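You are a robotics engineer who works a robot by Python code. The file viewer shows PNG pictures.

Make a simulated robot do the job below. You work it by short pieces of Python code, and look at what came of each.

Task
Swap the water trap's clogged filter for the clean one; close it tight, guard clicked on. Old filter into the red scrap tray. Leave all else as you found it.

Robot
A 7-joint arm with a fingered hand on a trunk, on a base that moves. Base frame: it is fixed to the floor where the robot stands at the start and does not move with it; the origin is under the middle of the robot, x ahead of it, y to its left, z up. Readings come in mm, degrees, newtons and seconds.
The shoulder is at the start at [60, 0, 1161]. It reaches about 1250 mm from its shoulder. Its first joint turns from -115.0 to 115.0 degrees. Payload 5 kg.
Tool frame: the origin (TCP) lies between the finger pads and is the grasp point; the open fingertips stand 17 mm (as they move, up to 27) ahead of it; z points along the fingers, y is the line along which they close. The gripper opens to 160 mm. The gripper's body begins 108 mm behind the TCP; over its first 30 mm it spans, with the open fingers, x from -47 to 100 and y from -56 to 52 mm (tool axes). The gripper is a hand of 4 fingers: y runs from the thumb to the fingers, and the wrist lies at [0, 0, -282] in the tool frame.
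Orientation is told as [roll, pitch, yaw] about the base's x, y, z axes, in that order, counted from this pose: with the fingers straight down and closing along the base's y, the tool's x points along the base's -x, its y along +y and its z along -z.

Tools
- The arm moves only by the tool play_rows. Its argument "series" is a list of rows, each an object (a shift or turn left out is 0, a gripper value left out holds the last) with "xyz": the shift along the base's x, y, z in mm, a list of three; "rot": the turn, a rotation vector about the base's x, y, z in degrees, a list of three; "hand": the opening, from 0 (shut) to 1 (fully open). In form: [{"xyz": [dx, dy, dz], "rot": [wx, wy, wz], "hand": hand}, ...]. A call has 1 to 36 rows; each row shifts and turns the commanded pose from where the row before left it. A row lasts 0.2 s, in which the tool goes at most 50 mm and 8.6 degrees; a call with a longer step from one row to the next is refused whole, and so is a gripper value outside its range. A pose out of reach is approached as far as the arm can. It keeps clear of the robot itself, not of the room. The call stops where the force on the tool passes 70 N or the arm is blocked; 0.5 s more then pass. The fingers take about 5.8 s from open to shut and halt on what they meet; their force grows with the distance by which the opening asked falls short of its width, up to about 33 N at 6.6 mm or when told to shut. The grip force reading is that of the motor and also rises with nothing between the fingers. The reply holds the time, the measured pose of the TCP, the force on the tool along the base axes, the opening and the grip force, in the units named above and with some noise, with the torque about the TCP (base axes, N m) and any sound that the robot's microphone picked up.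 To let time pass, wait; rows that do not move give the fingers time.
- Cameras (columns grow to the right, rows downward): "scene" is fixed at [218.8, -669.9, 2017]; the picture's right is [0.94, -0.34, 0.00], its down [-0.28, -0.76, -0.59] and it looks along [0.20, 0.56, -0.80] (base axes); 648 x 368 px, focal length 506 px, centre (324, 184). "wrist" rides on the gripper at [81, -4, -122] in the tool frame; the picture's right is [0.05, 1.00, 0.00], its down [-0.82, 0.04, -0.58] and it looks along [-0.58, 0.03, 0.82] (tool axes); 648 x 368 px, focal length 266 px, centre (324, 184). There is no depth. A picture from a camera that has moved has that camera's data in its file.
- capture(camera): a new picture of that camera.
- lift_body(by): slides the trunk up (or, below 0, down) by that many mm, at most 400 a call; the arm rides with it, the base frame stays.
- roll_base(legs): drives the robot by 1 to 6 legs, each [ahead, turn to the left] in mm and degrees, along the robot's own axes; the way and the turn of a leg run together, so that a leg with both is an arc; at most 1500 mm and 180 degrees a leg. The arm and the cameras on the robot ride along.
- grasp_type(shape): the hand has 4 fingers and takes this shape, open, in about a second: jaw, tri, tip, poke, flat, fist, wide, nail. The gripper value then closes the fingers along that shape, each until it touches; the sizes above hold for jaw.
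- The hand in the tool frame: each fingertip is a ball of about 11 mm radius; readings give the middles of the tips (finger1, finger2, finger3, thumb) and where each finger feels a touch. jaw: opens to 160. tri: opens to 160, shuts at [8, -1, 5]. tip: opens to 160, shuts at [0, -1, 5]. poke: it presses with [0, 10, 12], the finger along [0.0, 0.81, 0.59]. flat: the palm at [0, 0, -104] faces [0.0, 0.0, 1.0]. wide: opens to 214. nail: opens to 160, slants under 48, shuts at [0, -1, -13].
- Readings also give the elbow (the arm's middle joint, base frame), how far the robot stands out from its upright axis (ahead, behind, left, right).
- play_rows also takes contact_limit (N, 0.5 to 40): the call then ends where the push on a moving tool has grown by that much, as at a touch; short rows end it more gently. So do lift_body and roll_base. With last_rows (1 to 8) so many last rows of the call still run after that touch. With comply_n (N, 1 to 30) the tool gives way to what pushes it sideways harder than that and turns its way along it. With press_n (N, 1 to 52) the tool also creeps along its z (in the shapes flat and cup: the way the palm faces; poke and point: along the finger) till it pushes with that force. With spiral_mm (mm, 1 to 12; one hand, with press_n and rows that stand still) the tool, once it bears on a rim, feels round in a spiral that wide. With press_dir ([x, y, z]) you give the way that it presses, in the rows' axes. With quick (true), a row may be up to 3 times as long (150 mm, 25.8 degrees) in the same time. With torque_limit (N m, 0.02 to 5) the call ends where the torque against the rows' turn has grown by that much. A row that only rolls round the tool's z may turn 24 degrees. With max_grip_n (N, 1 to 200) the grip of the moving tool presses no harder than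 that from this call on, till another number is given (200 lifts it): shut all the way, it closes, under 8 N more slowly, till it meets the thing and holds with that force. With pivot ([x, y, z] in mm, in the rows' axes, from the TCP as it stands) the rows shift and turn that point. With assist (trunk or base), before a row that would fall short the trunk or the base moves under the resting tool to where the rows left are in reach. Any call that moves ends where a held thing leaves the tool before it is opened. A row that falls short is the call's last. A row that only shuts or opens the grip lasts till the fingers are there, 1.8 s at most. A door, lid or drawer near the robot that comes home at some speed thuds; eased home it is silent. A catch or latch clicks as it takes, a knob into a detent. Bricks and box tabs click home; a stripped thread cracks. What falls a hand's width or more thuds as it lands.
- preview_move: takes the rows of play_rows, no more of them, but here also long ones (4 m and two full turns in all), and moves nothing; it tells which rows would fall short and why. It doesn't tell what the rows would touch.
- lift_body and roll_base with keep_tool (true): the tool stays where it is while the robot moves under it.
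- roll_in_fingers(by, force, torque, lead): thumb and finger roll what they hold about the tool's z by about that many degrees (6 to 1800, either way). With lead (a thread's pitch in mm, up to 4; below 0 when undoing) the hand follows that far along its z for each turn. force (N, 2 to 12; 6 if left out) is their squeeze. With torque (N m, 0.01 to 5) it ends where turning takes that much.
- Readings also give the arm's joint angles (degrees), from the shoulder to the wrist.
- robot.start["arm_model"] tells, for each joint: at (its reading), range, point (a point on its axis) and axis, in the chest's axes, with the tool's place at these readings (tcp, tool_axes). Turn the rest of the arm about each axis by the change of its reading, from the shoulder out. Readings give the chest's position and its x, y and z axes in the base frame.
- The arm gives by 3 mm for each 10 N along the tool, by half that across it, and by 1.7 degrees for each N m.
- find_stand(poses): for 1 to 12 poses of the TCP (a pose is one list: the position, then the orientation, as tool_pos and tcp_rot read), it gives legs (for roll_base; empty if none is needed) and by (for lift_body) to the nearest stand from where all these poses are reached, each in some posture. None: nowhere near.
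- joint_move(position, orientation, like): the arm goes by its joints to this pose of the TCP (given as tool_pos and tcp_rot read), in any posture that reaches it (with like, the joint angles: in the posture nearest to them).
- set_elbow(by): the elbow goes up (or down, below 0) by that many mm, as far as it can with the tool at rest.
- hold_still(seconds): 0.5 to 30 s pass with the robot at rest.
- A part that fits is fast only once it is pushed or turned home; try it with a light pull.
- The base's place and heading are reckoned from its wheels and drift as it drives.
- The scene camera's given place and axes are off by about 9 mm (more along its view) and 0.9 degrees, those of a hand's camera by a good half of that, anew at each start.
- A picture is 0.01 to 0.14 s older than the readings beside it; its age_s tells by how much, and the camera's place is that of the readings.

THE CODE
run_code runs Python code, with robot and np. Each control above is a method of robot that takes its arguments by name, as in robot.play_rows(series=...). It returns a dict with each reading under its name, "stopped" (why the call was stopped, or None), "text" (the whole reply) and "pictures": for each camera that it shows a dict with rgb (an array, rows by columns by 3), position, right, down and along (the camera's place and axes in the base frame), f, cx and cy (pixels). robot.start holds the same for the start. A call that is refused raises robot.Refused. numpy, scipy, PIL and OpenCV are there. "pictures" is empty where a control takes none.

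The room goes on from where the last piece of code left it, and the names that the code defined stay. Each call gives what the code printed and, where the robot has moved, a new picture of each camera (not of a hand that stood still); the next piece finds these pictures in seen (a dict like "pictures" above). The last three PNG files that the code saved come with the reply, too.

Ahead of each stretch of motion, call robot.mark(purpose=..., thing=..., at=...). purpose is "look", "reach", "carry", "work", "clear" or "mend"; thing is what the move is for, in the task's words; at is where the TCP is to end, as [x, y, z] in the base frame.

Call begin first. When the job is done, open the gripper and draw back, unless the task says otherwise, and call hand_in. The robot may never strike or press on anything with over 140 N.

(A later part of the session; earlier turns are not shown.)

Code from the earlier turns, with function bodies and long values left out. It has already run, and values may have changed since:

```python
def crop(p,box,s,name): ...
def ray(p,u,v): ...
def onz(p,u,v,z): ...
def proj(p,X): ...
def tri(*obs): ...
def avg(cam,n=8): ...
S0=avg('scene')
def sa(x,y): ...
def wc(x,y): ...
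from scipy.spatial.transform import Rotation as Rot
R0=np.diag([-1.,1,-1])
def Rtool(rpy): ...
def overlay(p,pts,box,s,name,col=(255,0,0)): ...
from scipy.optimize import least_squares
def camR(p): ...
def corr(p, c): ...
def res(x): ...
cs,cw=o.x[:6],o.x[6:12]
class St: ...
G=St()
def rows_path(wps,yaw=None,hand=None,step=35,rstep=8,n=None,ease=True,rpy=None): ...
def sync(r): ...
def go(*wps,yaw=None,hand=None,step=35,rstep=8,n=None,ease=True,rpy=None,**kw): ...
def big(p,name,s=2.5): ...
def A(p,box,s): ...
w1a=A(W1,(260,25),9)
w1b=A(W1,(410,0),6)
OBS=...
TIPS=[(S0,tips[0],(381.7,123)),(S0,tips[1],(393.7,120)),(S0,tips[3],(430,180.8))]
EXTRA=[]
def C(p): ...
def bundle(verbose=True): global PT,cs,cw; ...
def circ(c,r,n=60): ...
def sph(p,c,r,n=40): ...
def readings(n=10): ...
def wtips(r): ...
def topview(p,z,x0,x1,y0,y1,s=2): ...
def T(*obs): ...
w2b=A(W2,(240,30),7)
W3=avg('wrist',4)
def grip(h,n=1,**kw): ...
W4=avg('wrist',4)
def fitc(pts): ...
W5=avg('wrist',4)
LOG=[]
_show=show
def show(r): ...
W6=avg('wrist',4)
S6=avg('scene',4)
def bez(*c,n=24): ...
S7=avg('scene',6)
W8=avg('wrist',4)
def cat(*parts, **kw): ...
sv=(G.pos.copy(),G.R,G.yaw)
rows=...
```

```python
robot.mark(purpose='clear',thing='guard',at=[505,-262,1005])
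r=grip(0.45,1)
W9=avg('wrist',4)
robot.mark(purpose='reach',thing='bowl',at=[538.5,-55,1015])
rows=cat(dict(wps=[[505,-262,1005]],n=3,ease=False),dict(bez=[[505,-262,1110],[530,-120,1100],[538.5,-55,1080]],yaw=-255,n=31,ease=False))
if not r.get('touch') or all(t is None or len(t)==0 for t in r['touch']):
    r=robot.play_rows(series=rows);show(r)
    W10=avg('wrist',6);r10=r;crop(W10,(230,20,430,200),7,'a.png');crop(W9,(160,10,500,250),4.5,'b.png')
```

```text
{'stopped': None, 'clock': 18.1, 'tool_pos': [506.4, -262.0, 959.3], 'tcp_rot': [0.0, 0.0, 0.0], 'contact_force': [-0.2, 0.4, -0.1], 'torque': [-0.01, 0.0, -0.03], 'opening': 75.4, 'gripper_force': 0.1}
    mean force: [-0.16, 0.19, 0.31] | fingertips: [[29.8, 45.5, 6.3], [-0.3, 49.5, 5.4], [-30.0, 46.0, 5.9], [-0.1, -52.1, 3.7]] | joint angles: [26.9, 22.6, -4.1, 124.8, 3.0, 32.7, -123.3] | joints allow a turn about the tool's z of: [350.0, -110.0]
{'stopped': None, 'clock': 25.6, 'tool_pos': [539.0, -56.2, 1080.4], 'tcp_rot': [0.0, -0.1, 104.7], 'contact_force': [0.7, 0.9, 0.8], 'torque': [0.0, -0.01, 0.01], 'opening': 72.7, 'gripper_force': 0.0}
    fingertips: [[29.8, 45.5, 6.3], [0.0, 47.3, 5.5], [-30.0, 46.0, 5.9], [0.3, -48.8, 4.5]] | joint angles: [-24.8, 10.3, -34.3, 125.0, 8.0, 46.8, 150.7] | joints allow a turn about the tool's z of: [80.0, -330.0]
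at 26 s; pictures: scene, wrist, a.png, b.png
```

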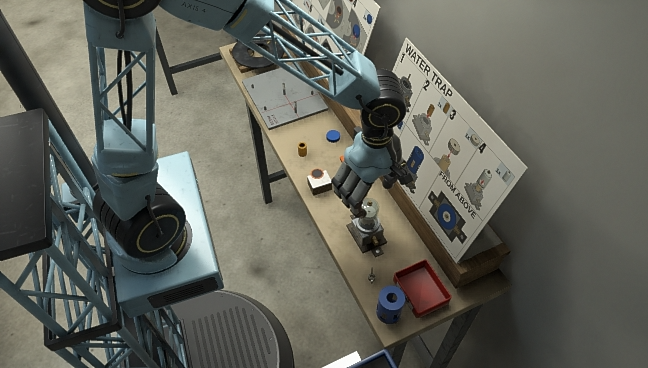

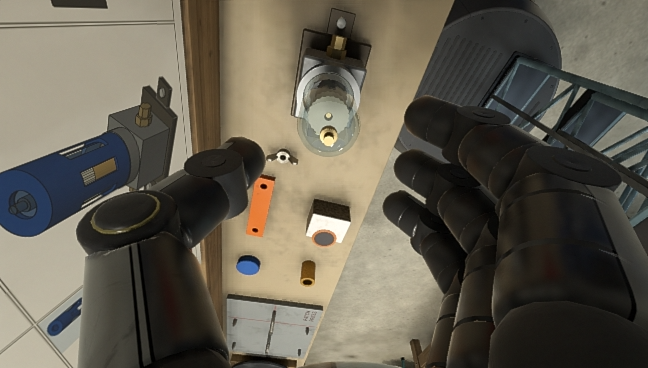

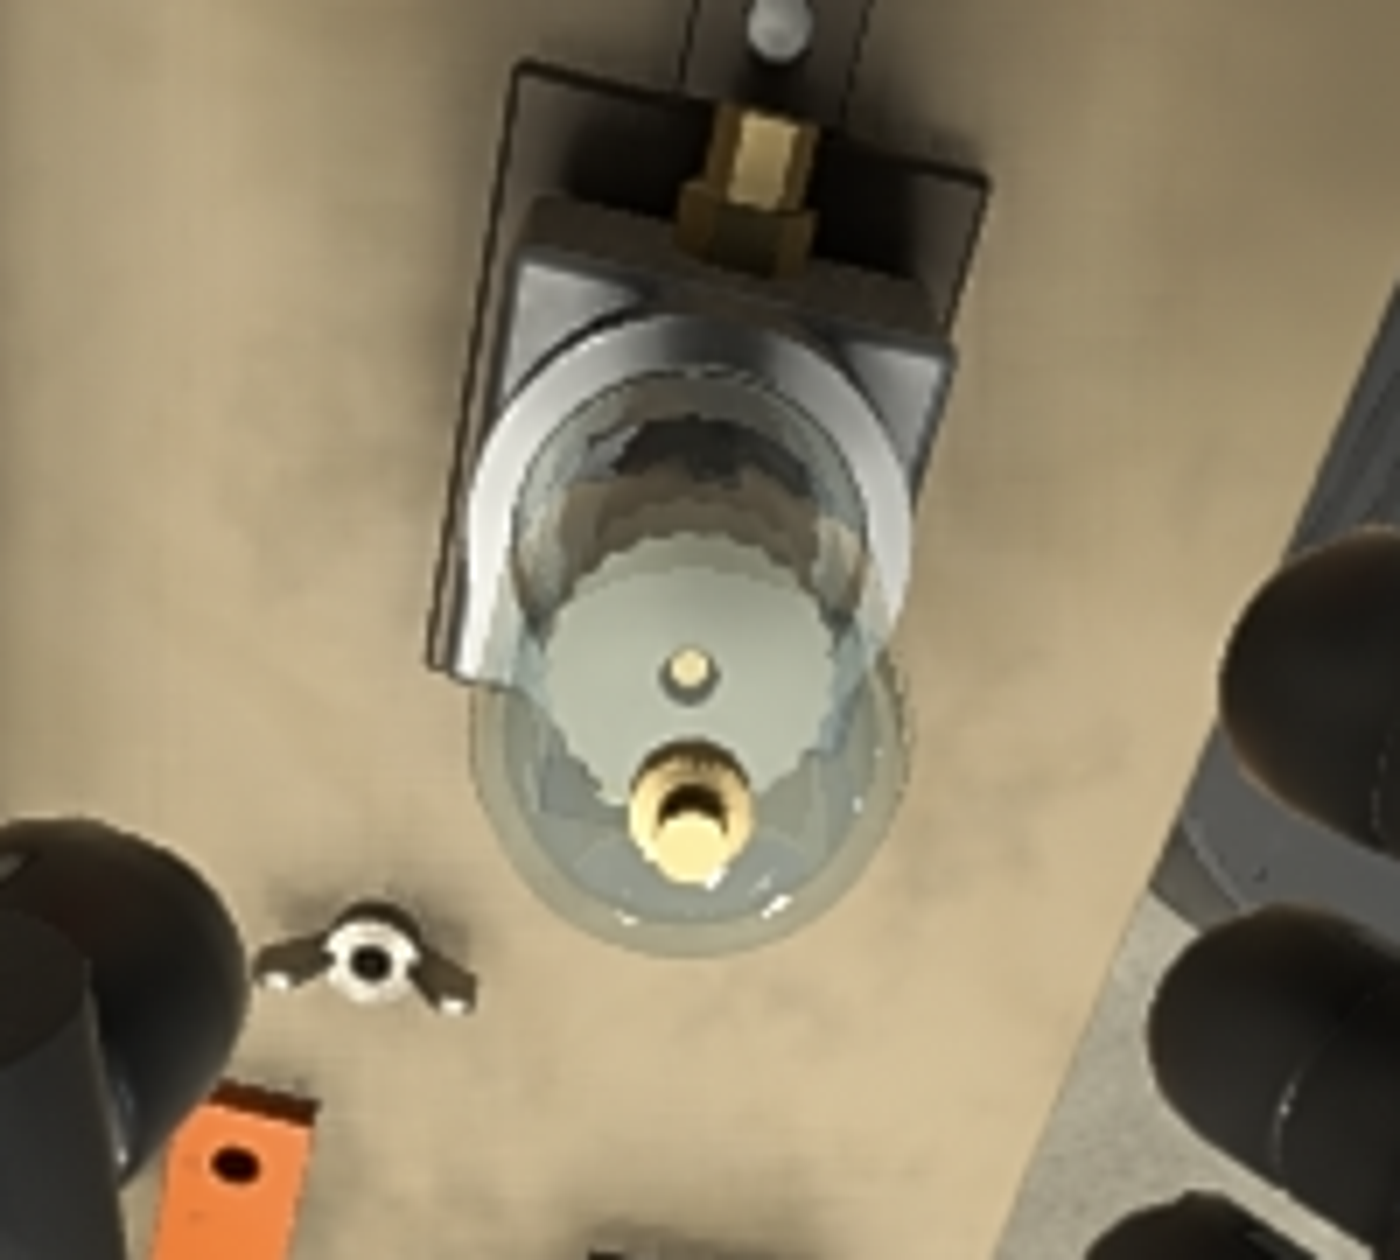

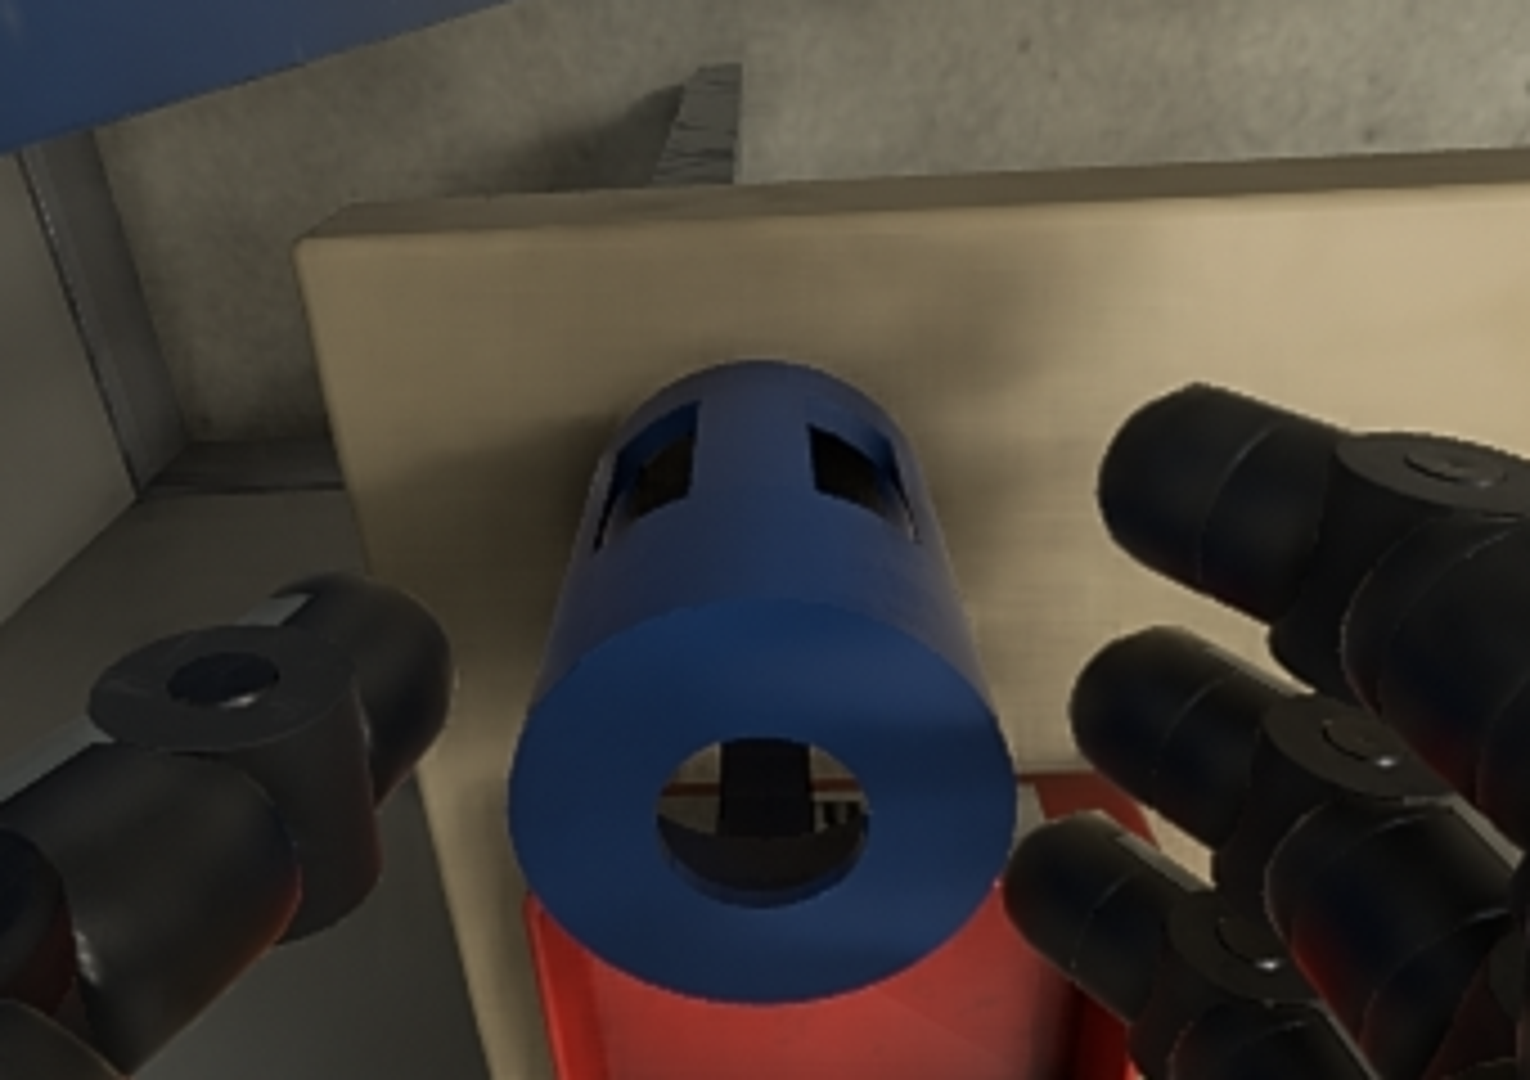

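```python
crop(W10,(215,140,375,310),7,'a.png')
def bundle(verbose=True):
    global cs,cw,PT,VP
    names=list(OBS); views=[]
    for n in names:
        for p,u,v in OBS[n]:
            if p['f']<400 and not any(p is q for q in views): views.append(p)
    vi={id(p):i for i,p in enumerate(views)};N=len(names)
    def res(x):
        a,b=x[:6],x[6:12];X=dict(zip(names,x[12:12+3*N].reshape(-1,3)));V=x[12+3*N:].reshape(-1,6);cache={}
        def CC(p):
            if id(p) not in cache: cache[id(p)]=corr(p,a if p['f']>400 else b+V[vi[id(p)]])
            return cache[id(p)]
        r=list(a/[6,6,12,.6,.6,.6])+list(b/[3,3,5,.35,.35,.35])+list((V/[.6,.6,.6,.08,.08,.08]).ravel())
        for n in names:
            for p,u,v in OBS[n]: r+=list((proj(CC(p),X[n])-[u,v])/(.7 if p['f']>400 else .4))
        r+=[(X['h1'][2]-X['h2'][2])/.2,(X['boltn'][2]-X['boltf'][2])/.2,(X['bxc'][2]-X['bxc2'][2])/.3]+[(X['pl1'][2]-X[k][2])/.3 for k in['pl2','pl3','pl4']]
        for p,t,uv in TIPS: r+=list((proj(CC(p),t)-uv)/2)
        for f in EXTRA: r+=list(f(X,CC))
        return np.array(r)
    x0=np.r_[cs,cw,np.concatenate([PT[n] if n in PT else tri(*[(C(p),u,v) for p,u,v in OBS[n]])[0] for n in names]),np.zeros(6*len(views))]
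    o=least_squares(res,x0,loss='soft_l1');cs,cw=o.x[:6],o.x[6:12];PT=dict(zip(names,o.x[12:12+3*N].reshape(-1,3)))
    VP={id(p):o.x[12+3*N:].reshape(-1,6)[i] for i,p in enumerate(views)}
    sd=np.sqrt(np.diag(np.linalg.inv(o.jac.T@o.jac)))
    print(o.cost,cs,cw,sd[6:12])
    if verbose:
        for i,n in enumerate(names): print(n,PT[n],sd[12+3*i:15+3*i],[np.round(proj(C(p),PT[n])-[u,v],1).tolist() for p,u,v in OBS[n]])
        for p in views: print(camR(p)@VP[id(p)][:3],VP[id(p)][3:])
VP={}
def C(p): return corr(p,cs if p['f']>400 else cw+VP.get(id(p),0))
w3=A(W3,(160,30),4.5);w4=A(W4,(160,30),4.5);w5=A(W5,(160,30),4.5);w6=A(W6,(160,10),4.5);w10=A(W10,(230,20),7)
OBS['drain']=[w1a(560,773),w2b(625,882),w3(758,770),w4(761,773),w5(757,679),w10(691,846)]
OBS['boltf']+=[w3(1043,320),w5(1027,289),w6(965,283)]
OBS['boltn']+=[w3(472,345),w4(472,345),w5(484,318),w6(547,300),w10(779,30)]
OBS['pl1']+=[w3(990,139),w4(992,140),w5(976,121),w6(923,147)]
OBS['pl2']+=[w3(510,162),w4(510,162),w5(522,141),w6(578,163),w10(990,186)]
OBS['pl3']+=[w10(514,68),w6(606,420)]
OBS['pl4']+=[w3(969,480),w10(428,667)]
OBS['wing1']+=[w10(371,962)]
OBS['wing2']+=[w3(128,104),w4(126,104),w5(160,88),w6(306,122)]
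OBS['h2']+=[w10(235,1166)]
OBS['bxc']+=[w6(1432,218)]
def axis(X,CC):
    c=X['drain'][:2]
    return np.r_[(X['gtop'][:2]-c)/.3,((X['boltn']+X['boltf'])[:2]/2-c)/.3,(sum(X[k] for k in['pl1','pl2','pl3','pl4'])[:2]/4-c)/.3]
EXTRA=[axis]
bundle()
```

```text
30.436694620795762 [-3.6  -1.23 27.6   0.65 -0.62 -0.24] [-2.87  1.51  2.22 -0.27 -0.26 -0.57] [0.73 2.07 2.93 0.18 0.21 0.28]
h1 [576.62 189.52 906.62] [1.65 1.91 4.3 ] [[0.2, 0.2], [0.0, 0.0]]
h2 [579.35 101.34 906.62] [1.17 1.36 4.3 ] [[0.0, 0.1], [0.2, 0.1], [-0.1, 0.1], [0.2, -0.0]]
disc [573.28 286.68 905.38] [2.24 3.49 5.05] [[-0.4, -0.2], [-0.2, -0.0], [0.1, 0.1]]
wing1 [564.46  49.12 905.45] [0.9  1.04 4.32] [[0.0, 0.2], [-0.2, -0.2], [0.1, 0.2]]
patch [476.5  144.4  935.96] [ 1.57  7.07 11.55] [[-0.2, -0.2], [-0.0, 0.0]]
filt [470.63 256.94 932.  ] [ 2.08  9.89 10.82] [[-0.0, 0.1], [0.0, 0.0]]
boltn [ 544.54 -111.96  904.29] [0.68 0.69 4.  ] [[-0.3, -0.5], [0.4, 0.1], [-0.2, 0.1], [0.1, -0.1], [0.0, -0.0], [0.2, -0.3], [-0.1, 0.4], [0.0, -0.6]]
boltf [532.74   1.46 904.26] [0.69 0.69 4.  ] [[0.3, -0.4], [-0.3, -0.1], [-0.1, -0.1], [0.2, -0.0], [0.1, 0.5], [-0.1, -0.1]]
pl1 [500.83 -14.72 903.66] [0.66 0.68 3.96] [[0.6, -0.8], [-0.1, 0.1], [-0.2, -0.0], [0.2, 0.2], [0.1, 0.0], [0.0, -0.4], [-0.2, -0.1]]
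pl2 [ 509.77 -102.64  903.73] [0.64 0.66 3.97] [[0.1, 0.0], [0.1, -0.4], [-0.0, -0.2], [0.0, -0.0], [0.0, -0.0], [-0.1, 0.1], [0.1, -0.1], [-0.7, -0.1]]
pl3 [577.34 -95.83 903.64] [0.7  0.63 3.97] [[-0.2, 0.8], [-0.0, 0.0], [0.4, 0.0], [0.1, 0.6]]
pl4 [568.32  -7.52 903.61] [0.67 0.67 3.96] [[0.1, -0.2], [0.1, -0.2], [-0.3, 0.0], [-0.2, 0.1], [-0.2, 0.3]]
gtop [ 538.78  -55.21 1035.35] [0.61 0.54 3.61] [[-0.1, 0.2], [-0.0, 0.8], [-0.0, -0.2]]
wing2 [ 504.08 -171.23  903.94] [1.01 1.2  4.32] [[-0.0, 0.3], [-0.1, 0.8], [0.6, -0.0], [-0.2, 0.1], [-0.1, -0.0], [-0.1, -0.1], [0.2, -0.5]]
bxc [505.47 106.73 931.15] [ 1.85  5.03 10.11] [[0.0, 0.3], [0.0, -0.1], [0.0, 0.1]]
bxc2 [503.67 151.22 931.14] [ 1.98  6.28 10.11] [[0.2, -0.2], [-0.0, -0.0]]
fa [ 678.01 -157.32 1054.02] [1.44 1.25 3.86] [[-0.2, 0.4], [-0.2, 0.1], [0.3, 0.0]]
fb [ 672.11  -99.46 1053.92] [1.34 0.98 3.85] [[-0.5, -0.2], [0.0, 0.1], [-0.1, -0.1]]
tc [ 636.19 -186.02  927.63] [1.36 1.44 4.75] [[0.5, -0.1], [0.0, -0.1]]
drain [ 538.87  -55.26 1041.7 ] [0.52 0.51 3.52] [[0.0, -0.3], [0.1, 0.1], [0.0, -0.3], [-0.1, -0.0], [0.0, 0.3], [-0.0, 0.1]]
[ 0.31 -0.17  0.24] [-0.03 -0.05  0.01]
[ 0.33  0.09 -0.4 ] [-0.01  0.05 -0.04]
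[-0.01  0.06  0.18] [-0.    0.01 -0.03]
[-0.49 -1.13 -0.78] [ 0.02 -0.07 -0.02]
[-0.39  0.38 -0.34] [-0.    0.02  0.01]
[-0.11 -0.25  0.06] [ 0.01 -0.01  0.01]
[-0.31  0.76  0.99] [0.03 0.03 0.02]
[ 0.2  -0.01  0.07] [-0.03 -0.01  0.01]
at 26 s; pictures: a.png
```

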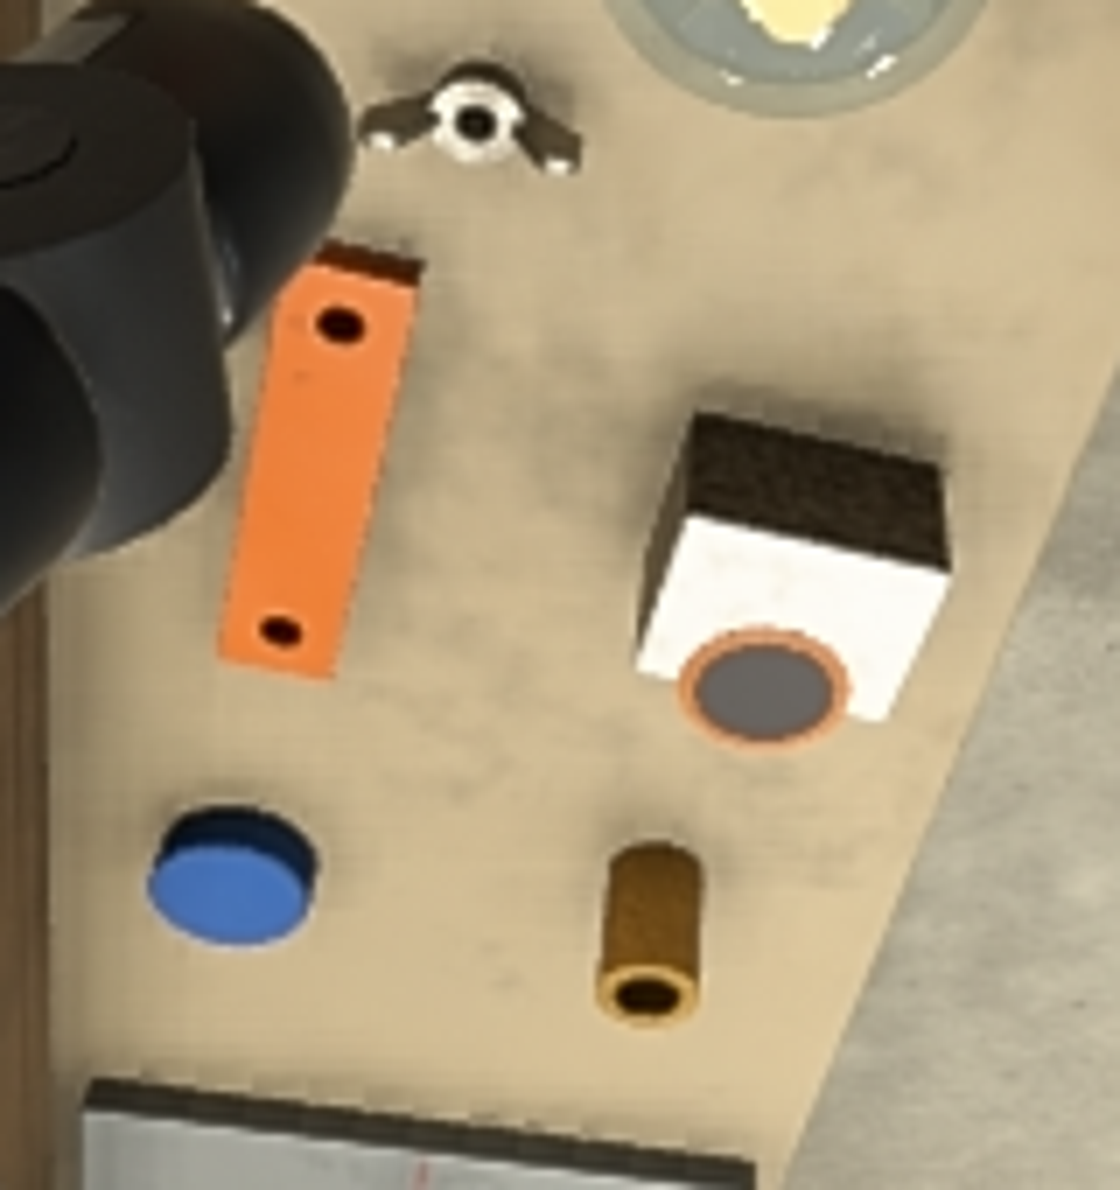

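```python
w10b=A(W10,(215,140),7)
OBS['h1']+=[w10b(281,630)];OBS['disc']+=[w10b(230,893)];OBS['patch']+=[w10b(764,690)];OBS['filt']+=[w10b(647,996)];OBS['bxc']+=[w10b(687,516)];OBS['bxc2']+=[w10b(637,668)]
bundle(False)
for k in ['filt','drain','gtop','pl1','h1','disc','patch']: print(k,PT[k])
AX=PT['drain'][:2].copy()
def zon(p,u,v,xy=None):
    xy=AX if xy is None else xy
    o,d=ray(C(p),u,v);t=((xy-o[:2])@d[:2])/(d[:2]@d[:2]);return o+d*t
def fitcirc(obs,xy=None,z=None,r=None,x0=None):
    # horizontal circle through picture points; any of xy, z, r fixed
    def un(x):
        x=list(x);c=np.array(xy) if xy is not None else np.array([x.pop(0),x.pop(0)]);zz=z if z is not None else x.pop(0);rr=r if r is not None else x.pop(0);return c,zz,rr
    def res(x):
        c,zz,rr=un(x);return [np.linalg.norm(onz(C(p),u,v,zz)[:2]-c)-rr for p,u,v in obs]
    z0=z if z is not None else (x0 or 980)
    i=([] if xy is not None else list(np.mean([onz(C(p),u,v,z0)[:2] for p,u,v in obs],0)))+([] if z is not None else [z0])+([] if r is not None else [15])
    o=least_squares(res,i);c,zz,rr=un(o.x);return c,round(zz,2),round(rr,2),np.abs(o.fun).max().round(2)
print('stud tip',zon(*w10(690,667)))
print('collar out',fitcirc([w10(690,314),w10(468,530),w10(912,540),w10(530,378),w10(850,378)],AX))
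print('collar in',fitcirc([w10(690,370),w10(515,530),w10(866,535)],AX))
print('bowl top',fitcirc([w10(690,960),w10(470,730),w10(911,740),w10(540,895),w10(850,890)],AX))
print('nut top',fitcirc([w10(690,535),w10(548,675),w10(835,675),w10(605,795)],AX))
print('block foot',zon(*w10b(695,413),PT['bxc'][:2]))
print('filt',fitcirc([w1b(1210,200),w1b(1385,115),w1b(1345,80),w1b(1255,246),w10b(597,995),w10b(698,995),w10b(647,963),w10b(647,1027)],x0=935))
print('filt in',fitcirc([w1b(1241,190),w1b(1355,130),w1b(1328,108),w1b(1270,219),w10b(614,995),w10b(680,995)],x0=935))
```

```text
31.448557176615367 [-3.66 -1.23 27.31  0.64 -0.62 -0.26] [-2.89  1.49  2.13 -0.28 -0.26 -0.56] [0.72 2.03 2.87 0.15 0.21 0.28]
filt [470.7  257.37 931.69]
drain [ 538.87  -55.27 1041.71]
gtop [ 538.78  -55.22 1035.35]
pl1 [500.82 -14.71 903.68]
h1 [576.65 189.67 906.27]
disc [573.26 286.15 906.16]
patch [476.82 147.45 931.26]
stud tip [538.76 -55.31 996.17]
collar out (array([538.87, -55.27]), np.float64(954.79), np.float64(29.35), np.float64(0.32))
collar in (array([538.87, -55.27]), np.float64(956.99), np.float64(23.08), np.float64(0.3))
bowl top (array([538.87, -55.27]), np.float64(1022.99), np.float64(22.5), np.float64(0.57))
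nut top (array([538.87, -55.27]), np.float64(1001.26), np.float64(16.32), np.float64(0.51))
block foot [505.42 107.54 897.54]
filt (array([470.85, 256.59]), np.float64(932.19), np.float64(12.57), np.float64(0.38))
filt in (array([470.73, 257.9 ]), np.float64(931.0), np.float64(8.22), np.float64(0.23))
at 26 s; pictures: none, as the robot has not moved
```

```python
robot.mark(purpose='reach',thing='bowl',at=[537.4,-52.2,1011])
r=go([537.4,-52.2,1050],[537.4,-52.2,1011],hand=0.38,step=25)
W11=avg('wrist',4)
r=grip(0.0,3,max_grip_n=30);r12=r
W12=avg('wrist',4);crop(W12,(160,30,500,270),4.5,'a.png')
```

```text
{'stopped': None, 'clock': 26.8, 'tool_pos': [536.7, -52.3, 1009.2], 'tcp_rot': [0.1, -0.1, 104.8], 'contact_force': [-0.7, 0.1, 0.2], 'torque': [0.02, 0.03, -0.03], 'opening': 60.0, 'gripper_force': 0.0}
    fingertips: [[30.2, 40.9, 6.3], [0.0, 39.4, 5.6], [-30.1, 40.7, 6.2], [-0.2, -42.9, 4.6]] | joint angles: [-22.0, 16.9, -31.7, 128.2, 14.4, 38.3, 145.1] | joints allow a turn about the tool's z of: [80.0, -360.0]
{'stopped': None, 'clock': 30.1, 'tool_pos': [539.3, -52.3, 1008.7], 'tcp_rot': [0.1, 0.0, 104.8], 'contact_force': [6.0, -0.6, -0.5], 'torque': [-0.05, 0.1, -0.05], 'opening': 28.1, 'gripper_force': 30.4}
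    mean force: [0.59, -0.27, -0.01] | fingertips: [[30.5, 16.3, 5.7], [-0.1, 31.1, 5.8], [-30.7, -2.2, 0.4], [-0.3, -30.0, 2.4]] | touch: [[22.9, 13.2, 6.5], [0.0, 24.5, 6.2], -, [1.5, -21.3, 3.1]] | joint angles: [-22.0, 17.0, -31.7, 128.1, 14.4, 38.3, 145.3] | joints allow a turn about the tool's z of: [80.0, -360.0]
at 30 s; pictures: scene, wrist, a.png
```

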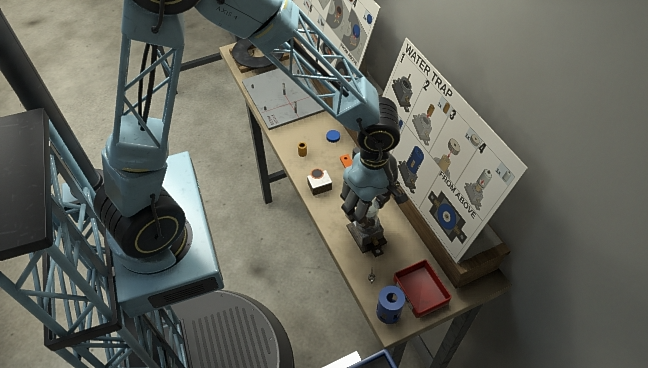

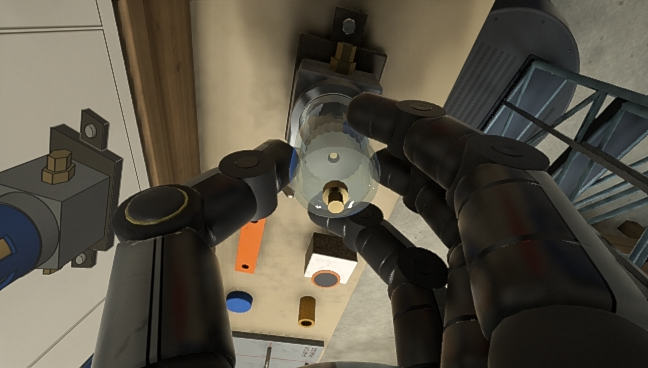

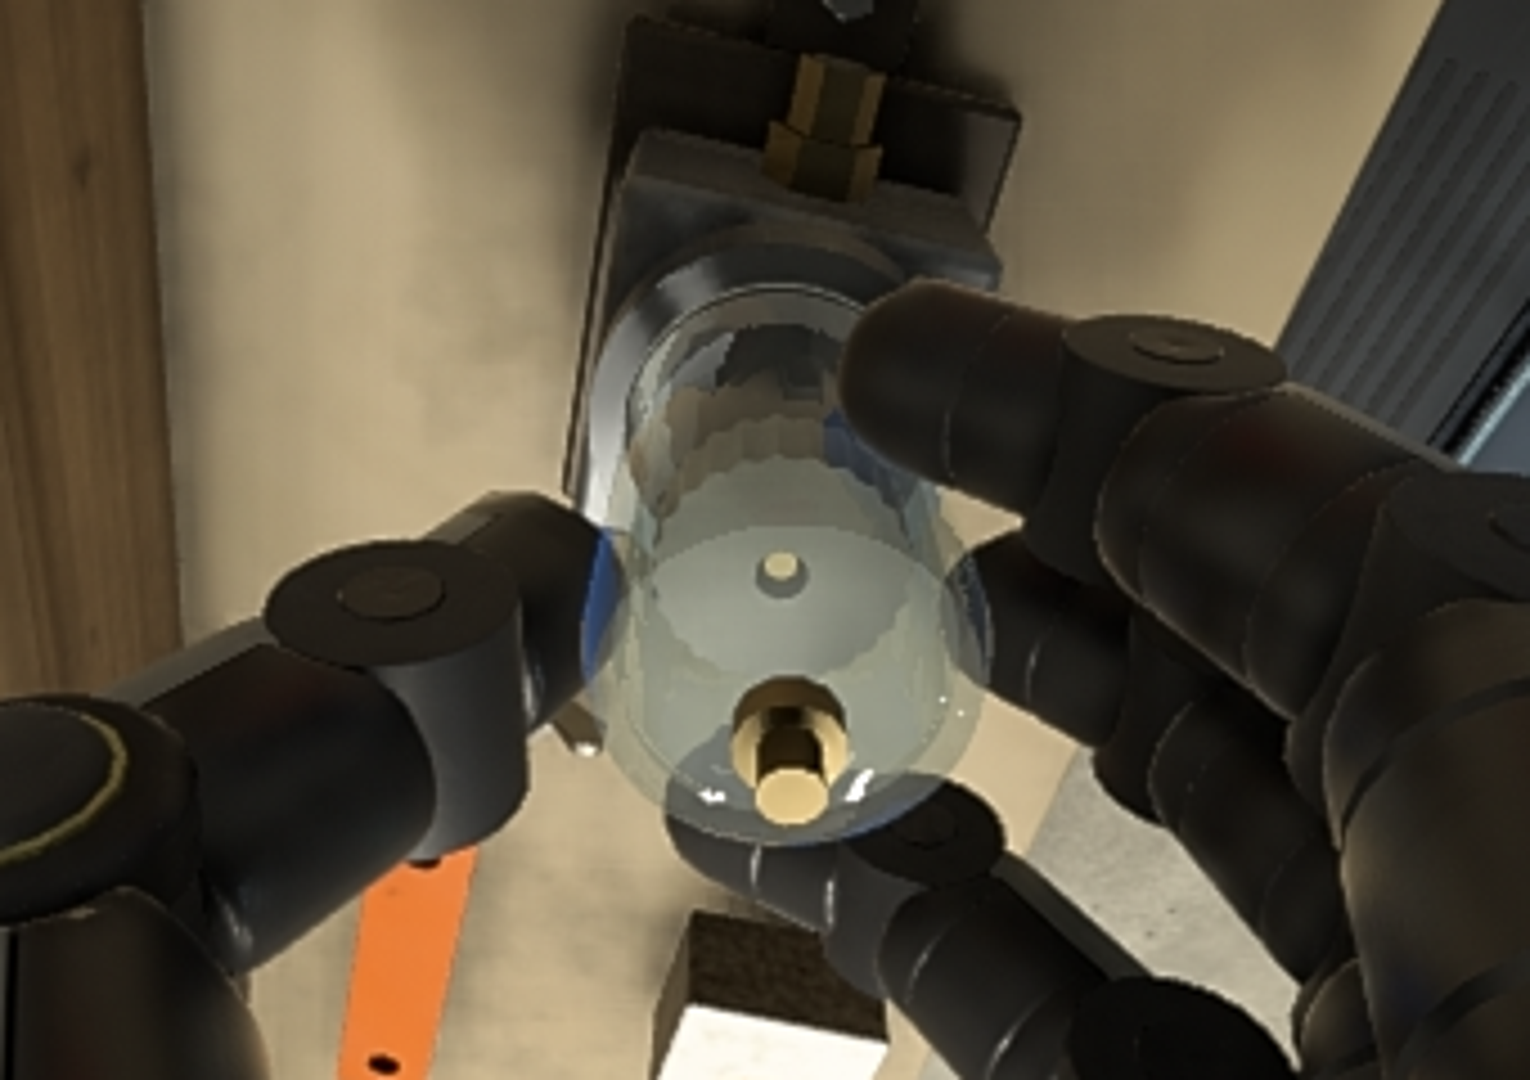

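```python
def turn(deg,n,off,dz=0,shift=(0,0),tail=0,**kw):
    # off: the part's axis in the tool frame (x,y)
    pv=(G.R.as_matrix()@R0)@np.array([off[0],off[1],0.])
    rows=[{'xyz':[float(shift[0]) if i==0 else 0,float(shift[1]) if i==0 else 0,dz/n],'rot':[0,0,deg/n]} for i in range(n)]+[{}]*tail
    y0=G.yaw
    r=robot.play_rows(series=rows,pivot=[float(a) for a in pv],**kw)
    Rz=Rot.from_euler('z',deg,degrees=True)
    G.pos=G.pos+pv-Rz.apply(pv)+[shift[0],shift[1],dz];G.R=Rz*G.R;G.yaw+=deg
    if r['stopped']:
        import re
        m=re.search(r'row (\d+)',r['stopped']); G.yaw=y0+deg*min(1,int(m.group(1))/n) if m else G.yaw
        sync(r)
    elif 'press_n' in kw: G.pos[2]=r['tool_pos'][2]
    show(r);print('    cmd',G.pos,G.yaw);return r
robot.mark(purpose='work',thing='bowl',at=[538.8,-55.3,1014])
r=turn(42,7,(3.1,1.7),dz=0.3,shift=(1,0),tail=2,torque_limit=1.5)
W13=avg('wrist',4);crop(W13,(160,30,500,270),4.5,'a.png')
```

```text
{'stopped': None, 'clock': 32.1, 'tool_pos': [537.0, -51.3, 1009.1], 'tcp_rot': [0.2, 0.0, 146.8], 'contact_force': [2.1, 1.0, 0.3], 'torque': [-0.1, 0.01, -0.03], 'opening': 26.4, 'gripper_force': 29.7}
    mean force: [4.31, 0.52, -0.05] | fingertips: [[30.6, 15.4, 6.6], [0.0, 33.4, 5.8], [-29.7, -3.9, 0.4], [-0.2, -29.0, 3.0]] | touch: [[23.4, 11.9, 5.8], [0.8, 24.6, 5.7], -, [0.5, -19.8, 3.3]] | joint angles: [-14.7, 15.8, -23.3, 128.3, 9.8, 37.7, 107.7] | joints allow a turn about the tool's z of: [120.0, -350.0]
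    cmd [ 535.89  -52.52 1011.3 ] -213.0
at 32 s; pictures: scene, wrist, a.png
```

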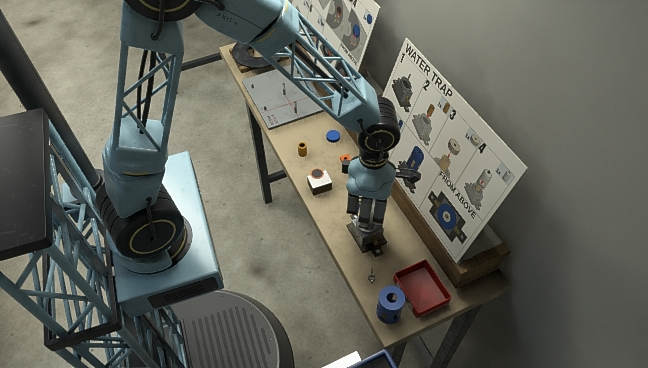

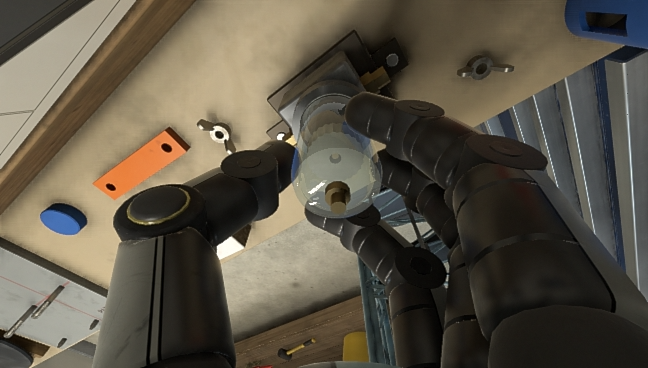

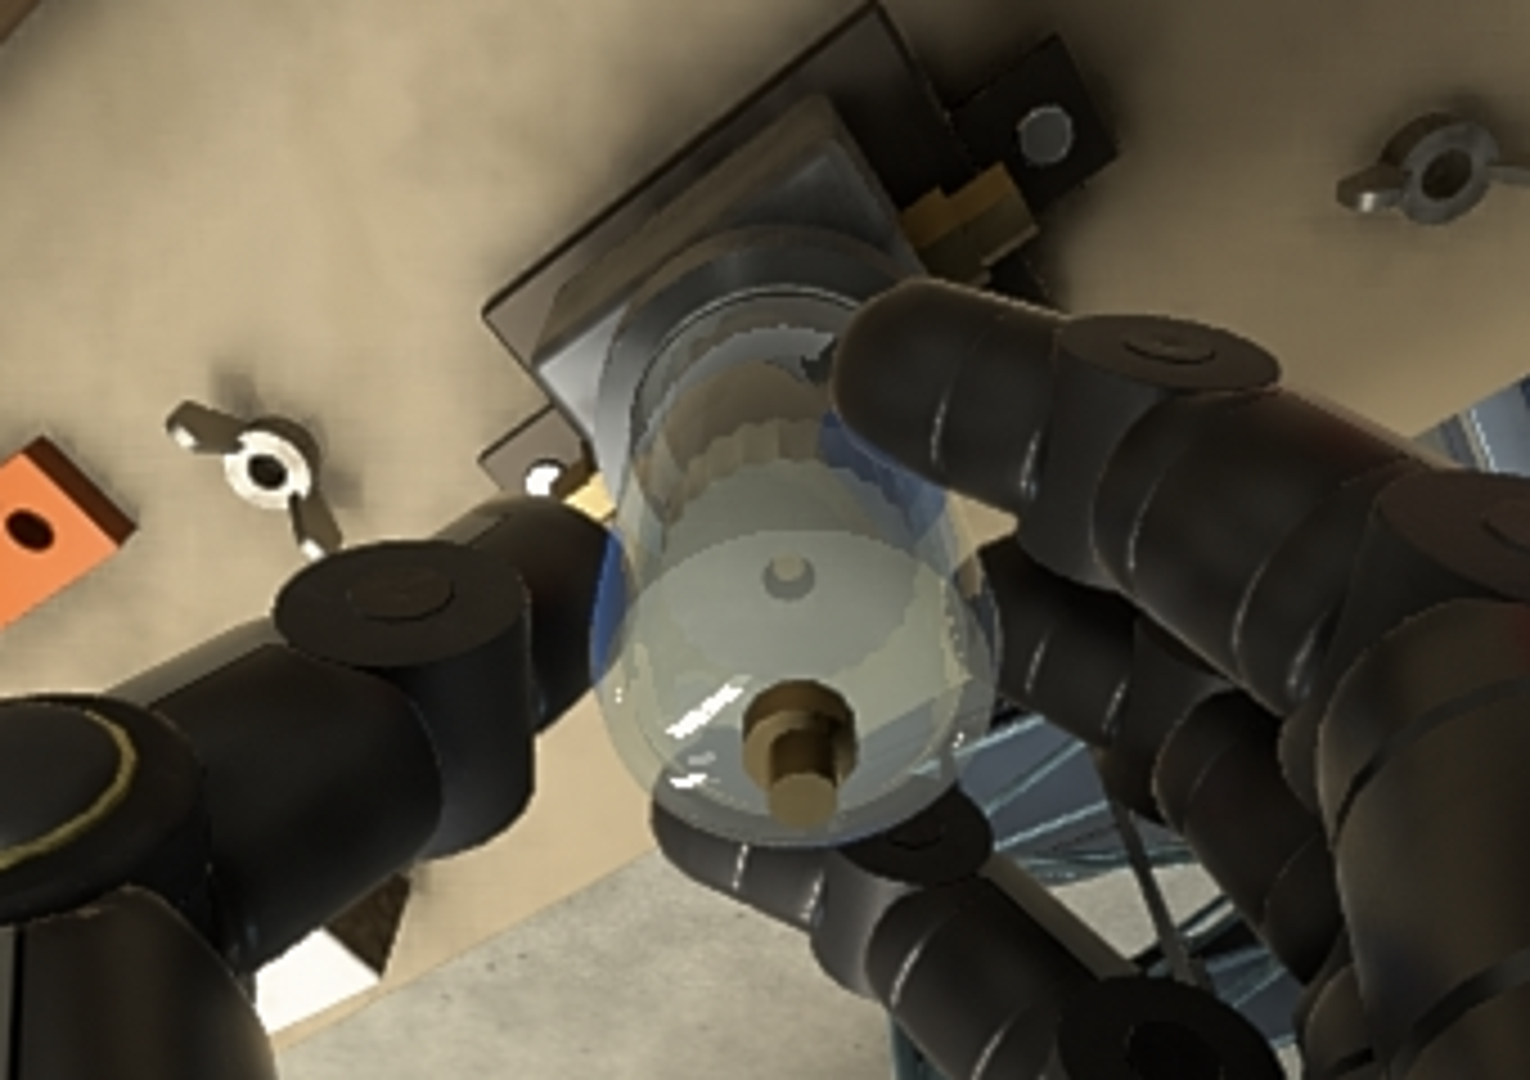

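```python
try:
    r=turn(275,17,(3.0,2.6),dz=2.8,shift=(.4,.2),tail=2,torque_limit=1.0)
except robot.Refused as e:
    print('refused',e)
    r=turn(275,33,(3.0,2.6),dz=2.8,shift=(.4,.2),tail=2,torque_limit=1.0)
W14=avg('wrist',4);crop(W14,(160,30,500,270),4.5,'a.png')
```

```text
{'stopped': None, 'clock': 36.1, 'tool_pos': [542.3, -53.9, 1011.3], 'tcp_rot': [0.2, -0.2, 62.2], 'contact_force': [4.9, 3.4, -3.4], 'torque': [0.08, 0.09, -0.05], 'opening': 24.8, 'gripper_force': 29.9}
    mean force: [4.4, 2.52, -3.8] | fingertips: [[30.6, 15.4, 6.6], [0.0, 33.4, 5.8], [-29.3, -5.0, 0.3], [-0.5, -28.9, 4.3]] | touch: [[22.5, 12.2, 6.2], [-0.3, 24.3, 6.1], -, [0.8, -19.2, 3.9]] | joint angles: [32.5, 16.7, 29.1, 127.5, -12.5, 38.5, -146.8] | joints allow a turn about the tool's z of: [360.0, -80.0]
    cmd [ 541.09  -54.71 1014.1 ] 62.0
at 36 s; pictures: scene, wrist, a.png
```

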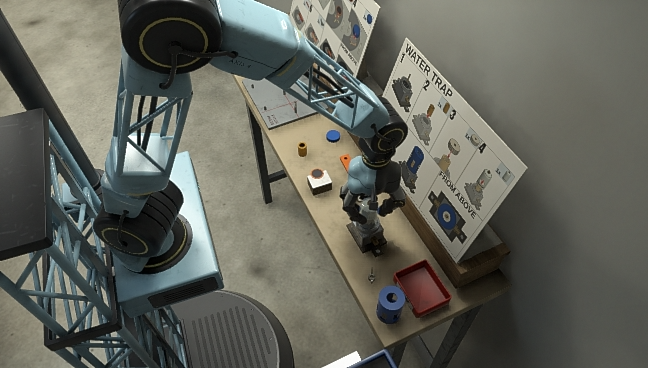

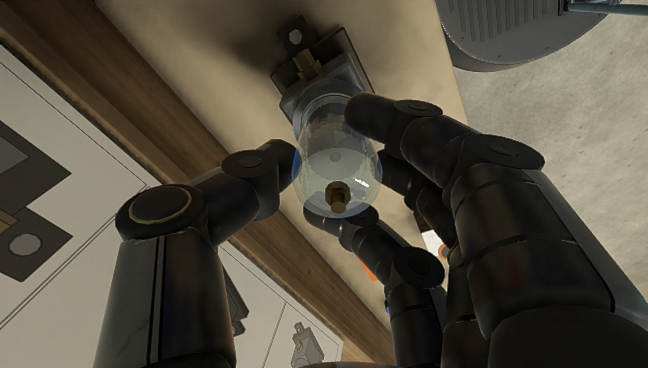

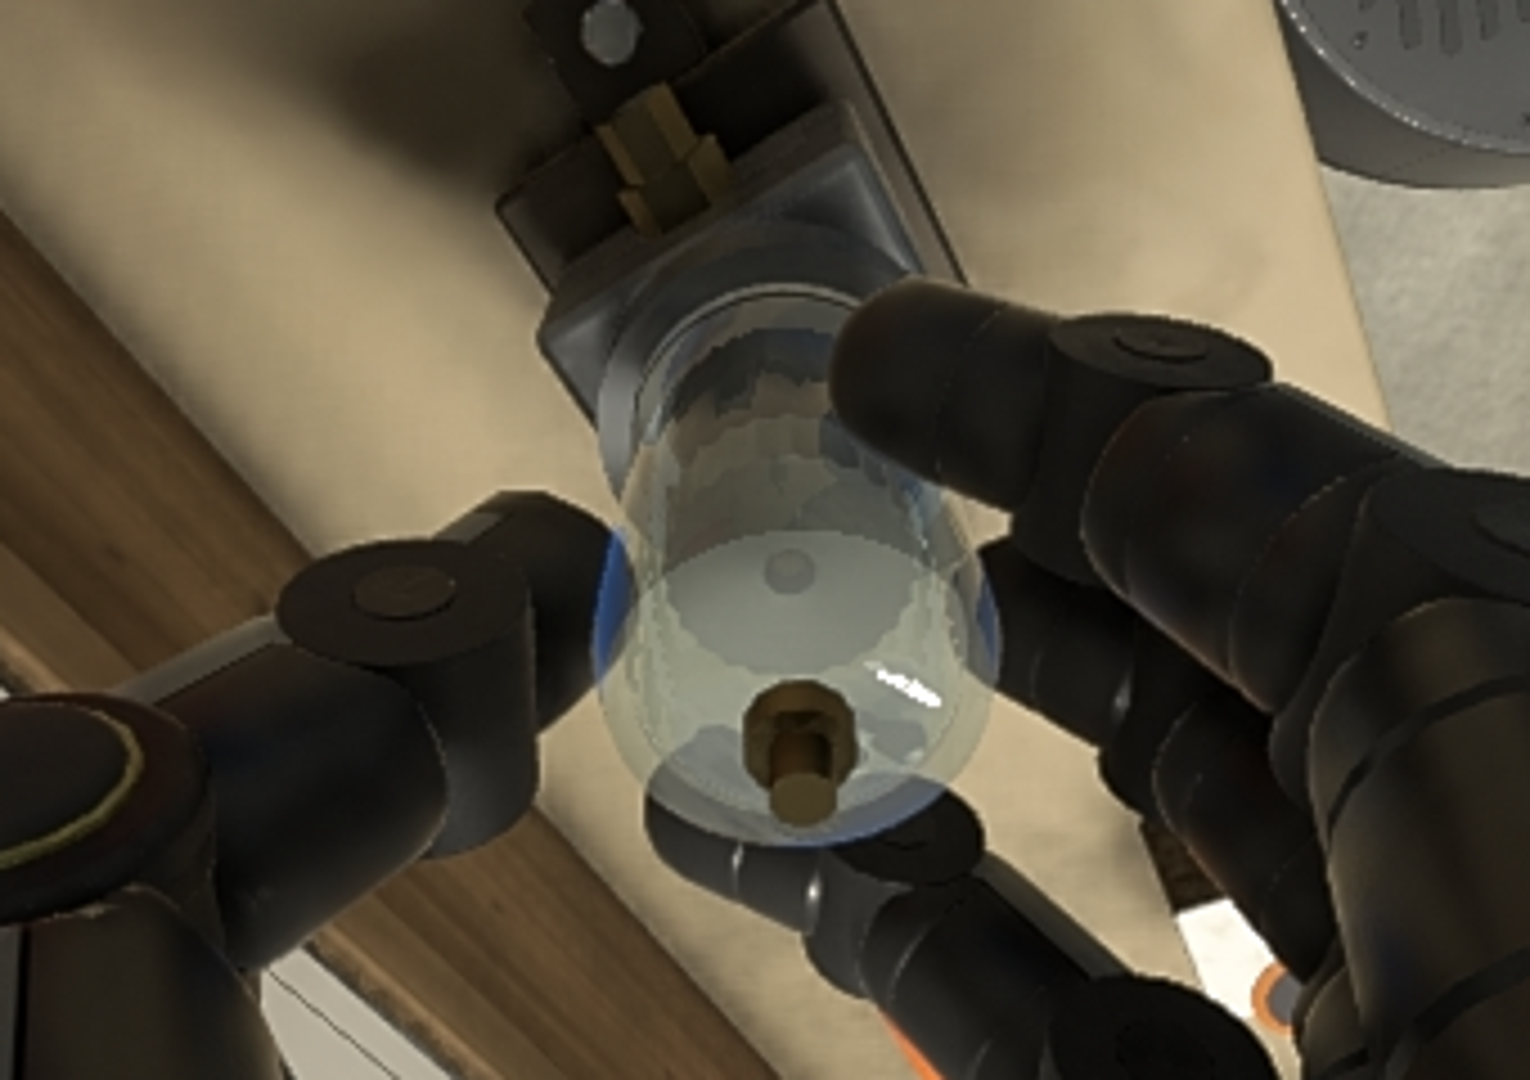

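```python
AX=np.array([538.7,-55.3])
G.pos=G.pos+[0.6,0.5,-1.8]
def axshift(off):
    pv=(G.R.as_matrix()@R0)@np.array([off[0],off[1],0.]);return AX-(G.pos+pv)[:2]
r=grip(0.36,1)
r=turn(-317,15,(3,2.2),dz=-1,shift=axshift((3,2.2)))
r=grip(0.0,2,max_grip_n=22)
r=turn(160,9,(3,2.2),dz=2.0,tail=3,torque_limit=1.0)
```

```text
{'stopped': None, 'clock': 38.2, 'tool_pos': [542.3, -54.1, 1011.5], 'tcp_rot': [0.2, -0.2, 62.2], 'contact_force': [-0.3, 0.3, -0.1], 'torque': [0.05, -0.02, -0.01], 'opening': 62.1, 'gripper_force': 0.0}
    mean force: [0.31, 0.04, 0.19] | fingertips: [[30.7, 39.3, 5.9], [0.3, 46.6, 7.2], [-29.8, 39.4, 5.1], [-0.5, -43.0, 3.6]] | joint angles: [32.4, 16.8, 29.1, 127.4, -12.5, 38.6, -146.8] | joints allow a turn about the tool's z of: [360.0, -80.0]
{'stopped': None, 'clock': 42.0, 'tool_pos': [539.7, -51.5, 1013.5], 'tcp_rot': [0.0, -0.1, 104.6], 'contact_force': [0.4, -0.7, 0.1], 'torque': [0.02, 0.02, 0.02], 'opening': 58.7, 'gripper_force': 0.0}
    fingertips: [[30.7, 39.3, 5.9], [-0.3, 38.8, 5.3], [-29.8, 39.4, 5.1], [-0.4, -42.2, 3.9]] | joint angles: [-22.4, 16.8, -32.3, 127.8, 14.4, 38.8, 145.3] | joints allow a turn about the tool's z of: [80.0, -360.0]
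    cmd [ 540.05  -51.83 1011.3 ] -255.0
{'stopped': None, 'clock': 45.1, 'tool_pos': [540.6, -52.3, 1012.2], 'tcp_rot': [0.1, -0.1, 104.9], 'contact_force': [1.9, -0.5, 0.5], 'torque': [-0.02, 0.01, -0.01], 'opening': 29.3, 'gripper_force': 15.4}
    mean force: [0.1, -0.15, 0.18] | fingertips: [[30.7, 16.4, 6.0], [0.0, 33.3, 6.7], [-29.9, 4.3, 3.2], [-0.4, -30.9, 2.9]] | touch: [[23.9, 11.6, 5.6], [0.8, 23.9, 5.9], -, [-0.9, -21.0, 2.6]] | joint angles: [-22.3, 16.9, -32.2, 127.7, 14.4, 38.8, 145.1] | joints allow a turn about the tool's z of: [80.0, -360.0]
{'stopped': None, 'clock': 47.6, 'tool_pos': [535.3, -58.9, 1013.2], 'tcp_rot': [0.4, 0.0, -94.7], 'contact_force': [1.4, 2.7, -0.2], 'torque': [0.0, -0.09, 0.0], 'opening': 26.7, 'gripper_force': 22.2}
    mean force: [1.16, 2.59, -0.48] | fingertips: [[29.9, 16.0, 6.7], [0.0, 33.3, 6.7], [-30.1, -0.3, 1.5], [-0.3, -28.1, 3.7]] | touch: [[23.2, 11.7, 5.5], [1.3, 24.3, 6.3], -, [-0.8, -18.6, 2.4]] | joint angles: [5.4, 14.0, -1.8, 128.6, 0.8, 37.1, -3.1] | joints allow a turn about the tool's z of: [240.0, -230.0]
    cmd [ 536.25  -58.1  1013.3 ] -95.0
at 48 s; pictures: scene, wrist
```

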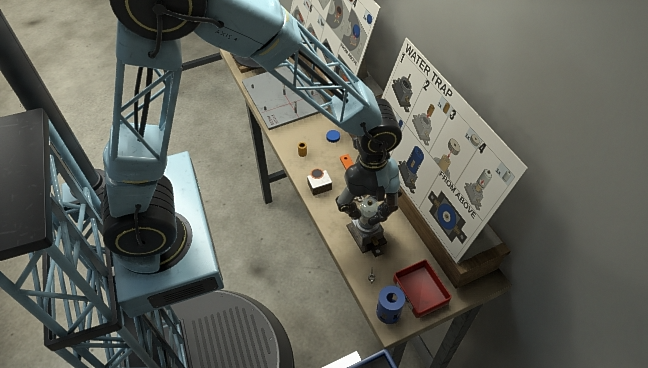

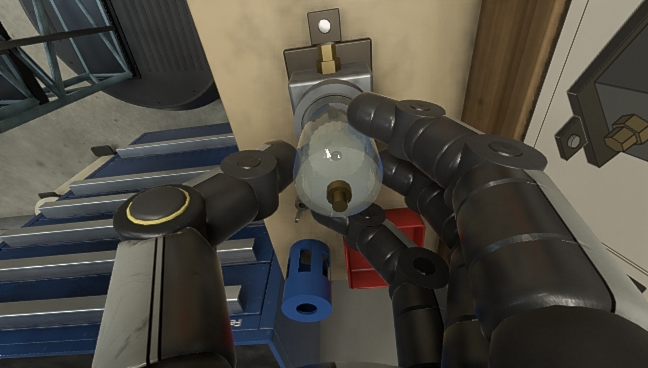

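```python
W15=avg('wrist',4)
r=turn(95,6,(3,2.6),dz=2.3,shift=(0,.4),tail=3,torque_limit=1.0)
W16=avg('wrist',4);crop(W15,(160,0,500,340),3.5,'a.png');crop(W16,(160,30,500,270),4.5,'b.png')
```

```text
{'stopped': None, 'clock': 49.5, 'tool_pos': [541.3, -58.0, 1013.2], 'tcp_rot': [0.3, 0.2, -0.1], 'contact_force': [-0.5, -0.4, -3.7], 'torque': [0.07, -0.03, -0.01], 'opening': 26.3, 'gripper_force': 22.0}
    mean force: [-1.75, -1.14, -3.83] | fingertips: [[29.2, 15.5, 5.7], [0.0, 33.3, 6.7], [-30.1, -0.3, 1.5], [-0.2, -29.0, 4.2]] | touch: [[24.3, 11.2, 6.1], [0.9, 24.9, 6.0], -, [-0.7, -19.4, 4.2]] | joint angles: [21.0, 15.1, 15.6, 127.4, -6.0, 38.3, -91.2] | joints allow a turn about the tool's z of: [330.0, -140.0]
    cmd [ 542.1   -57.53 1015.6 ] 0.0
at 50 s; pictures: scene, wrist, a.png, b.png
```

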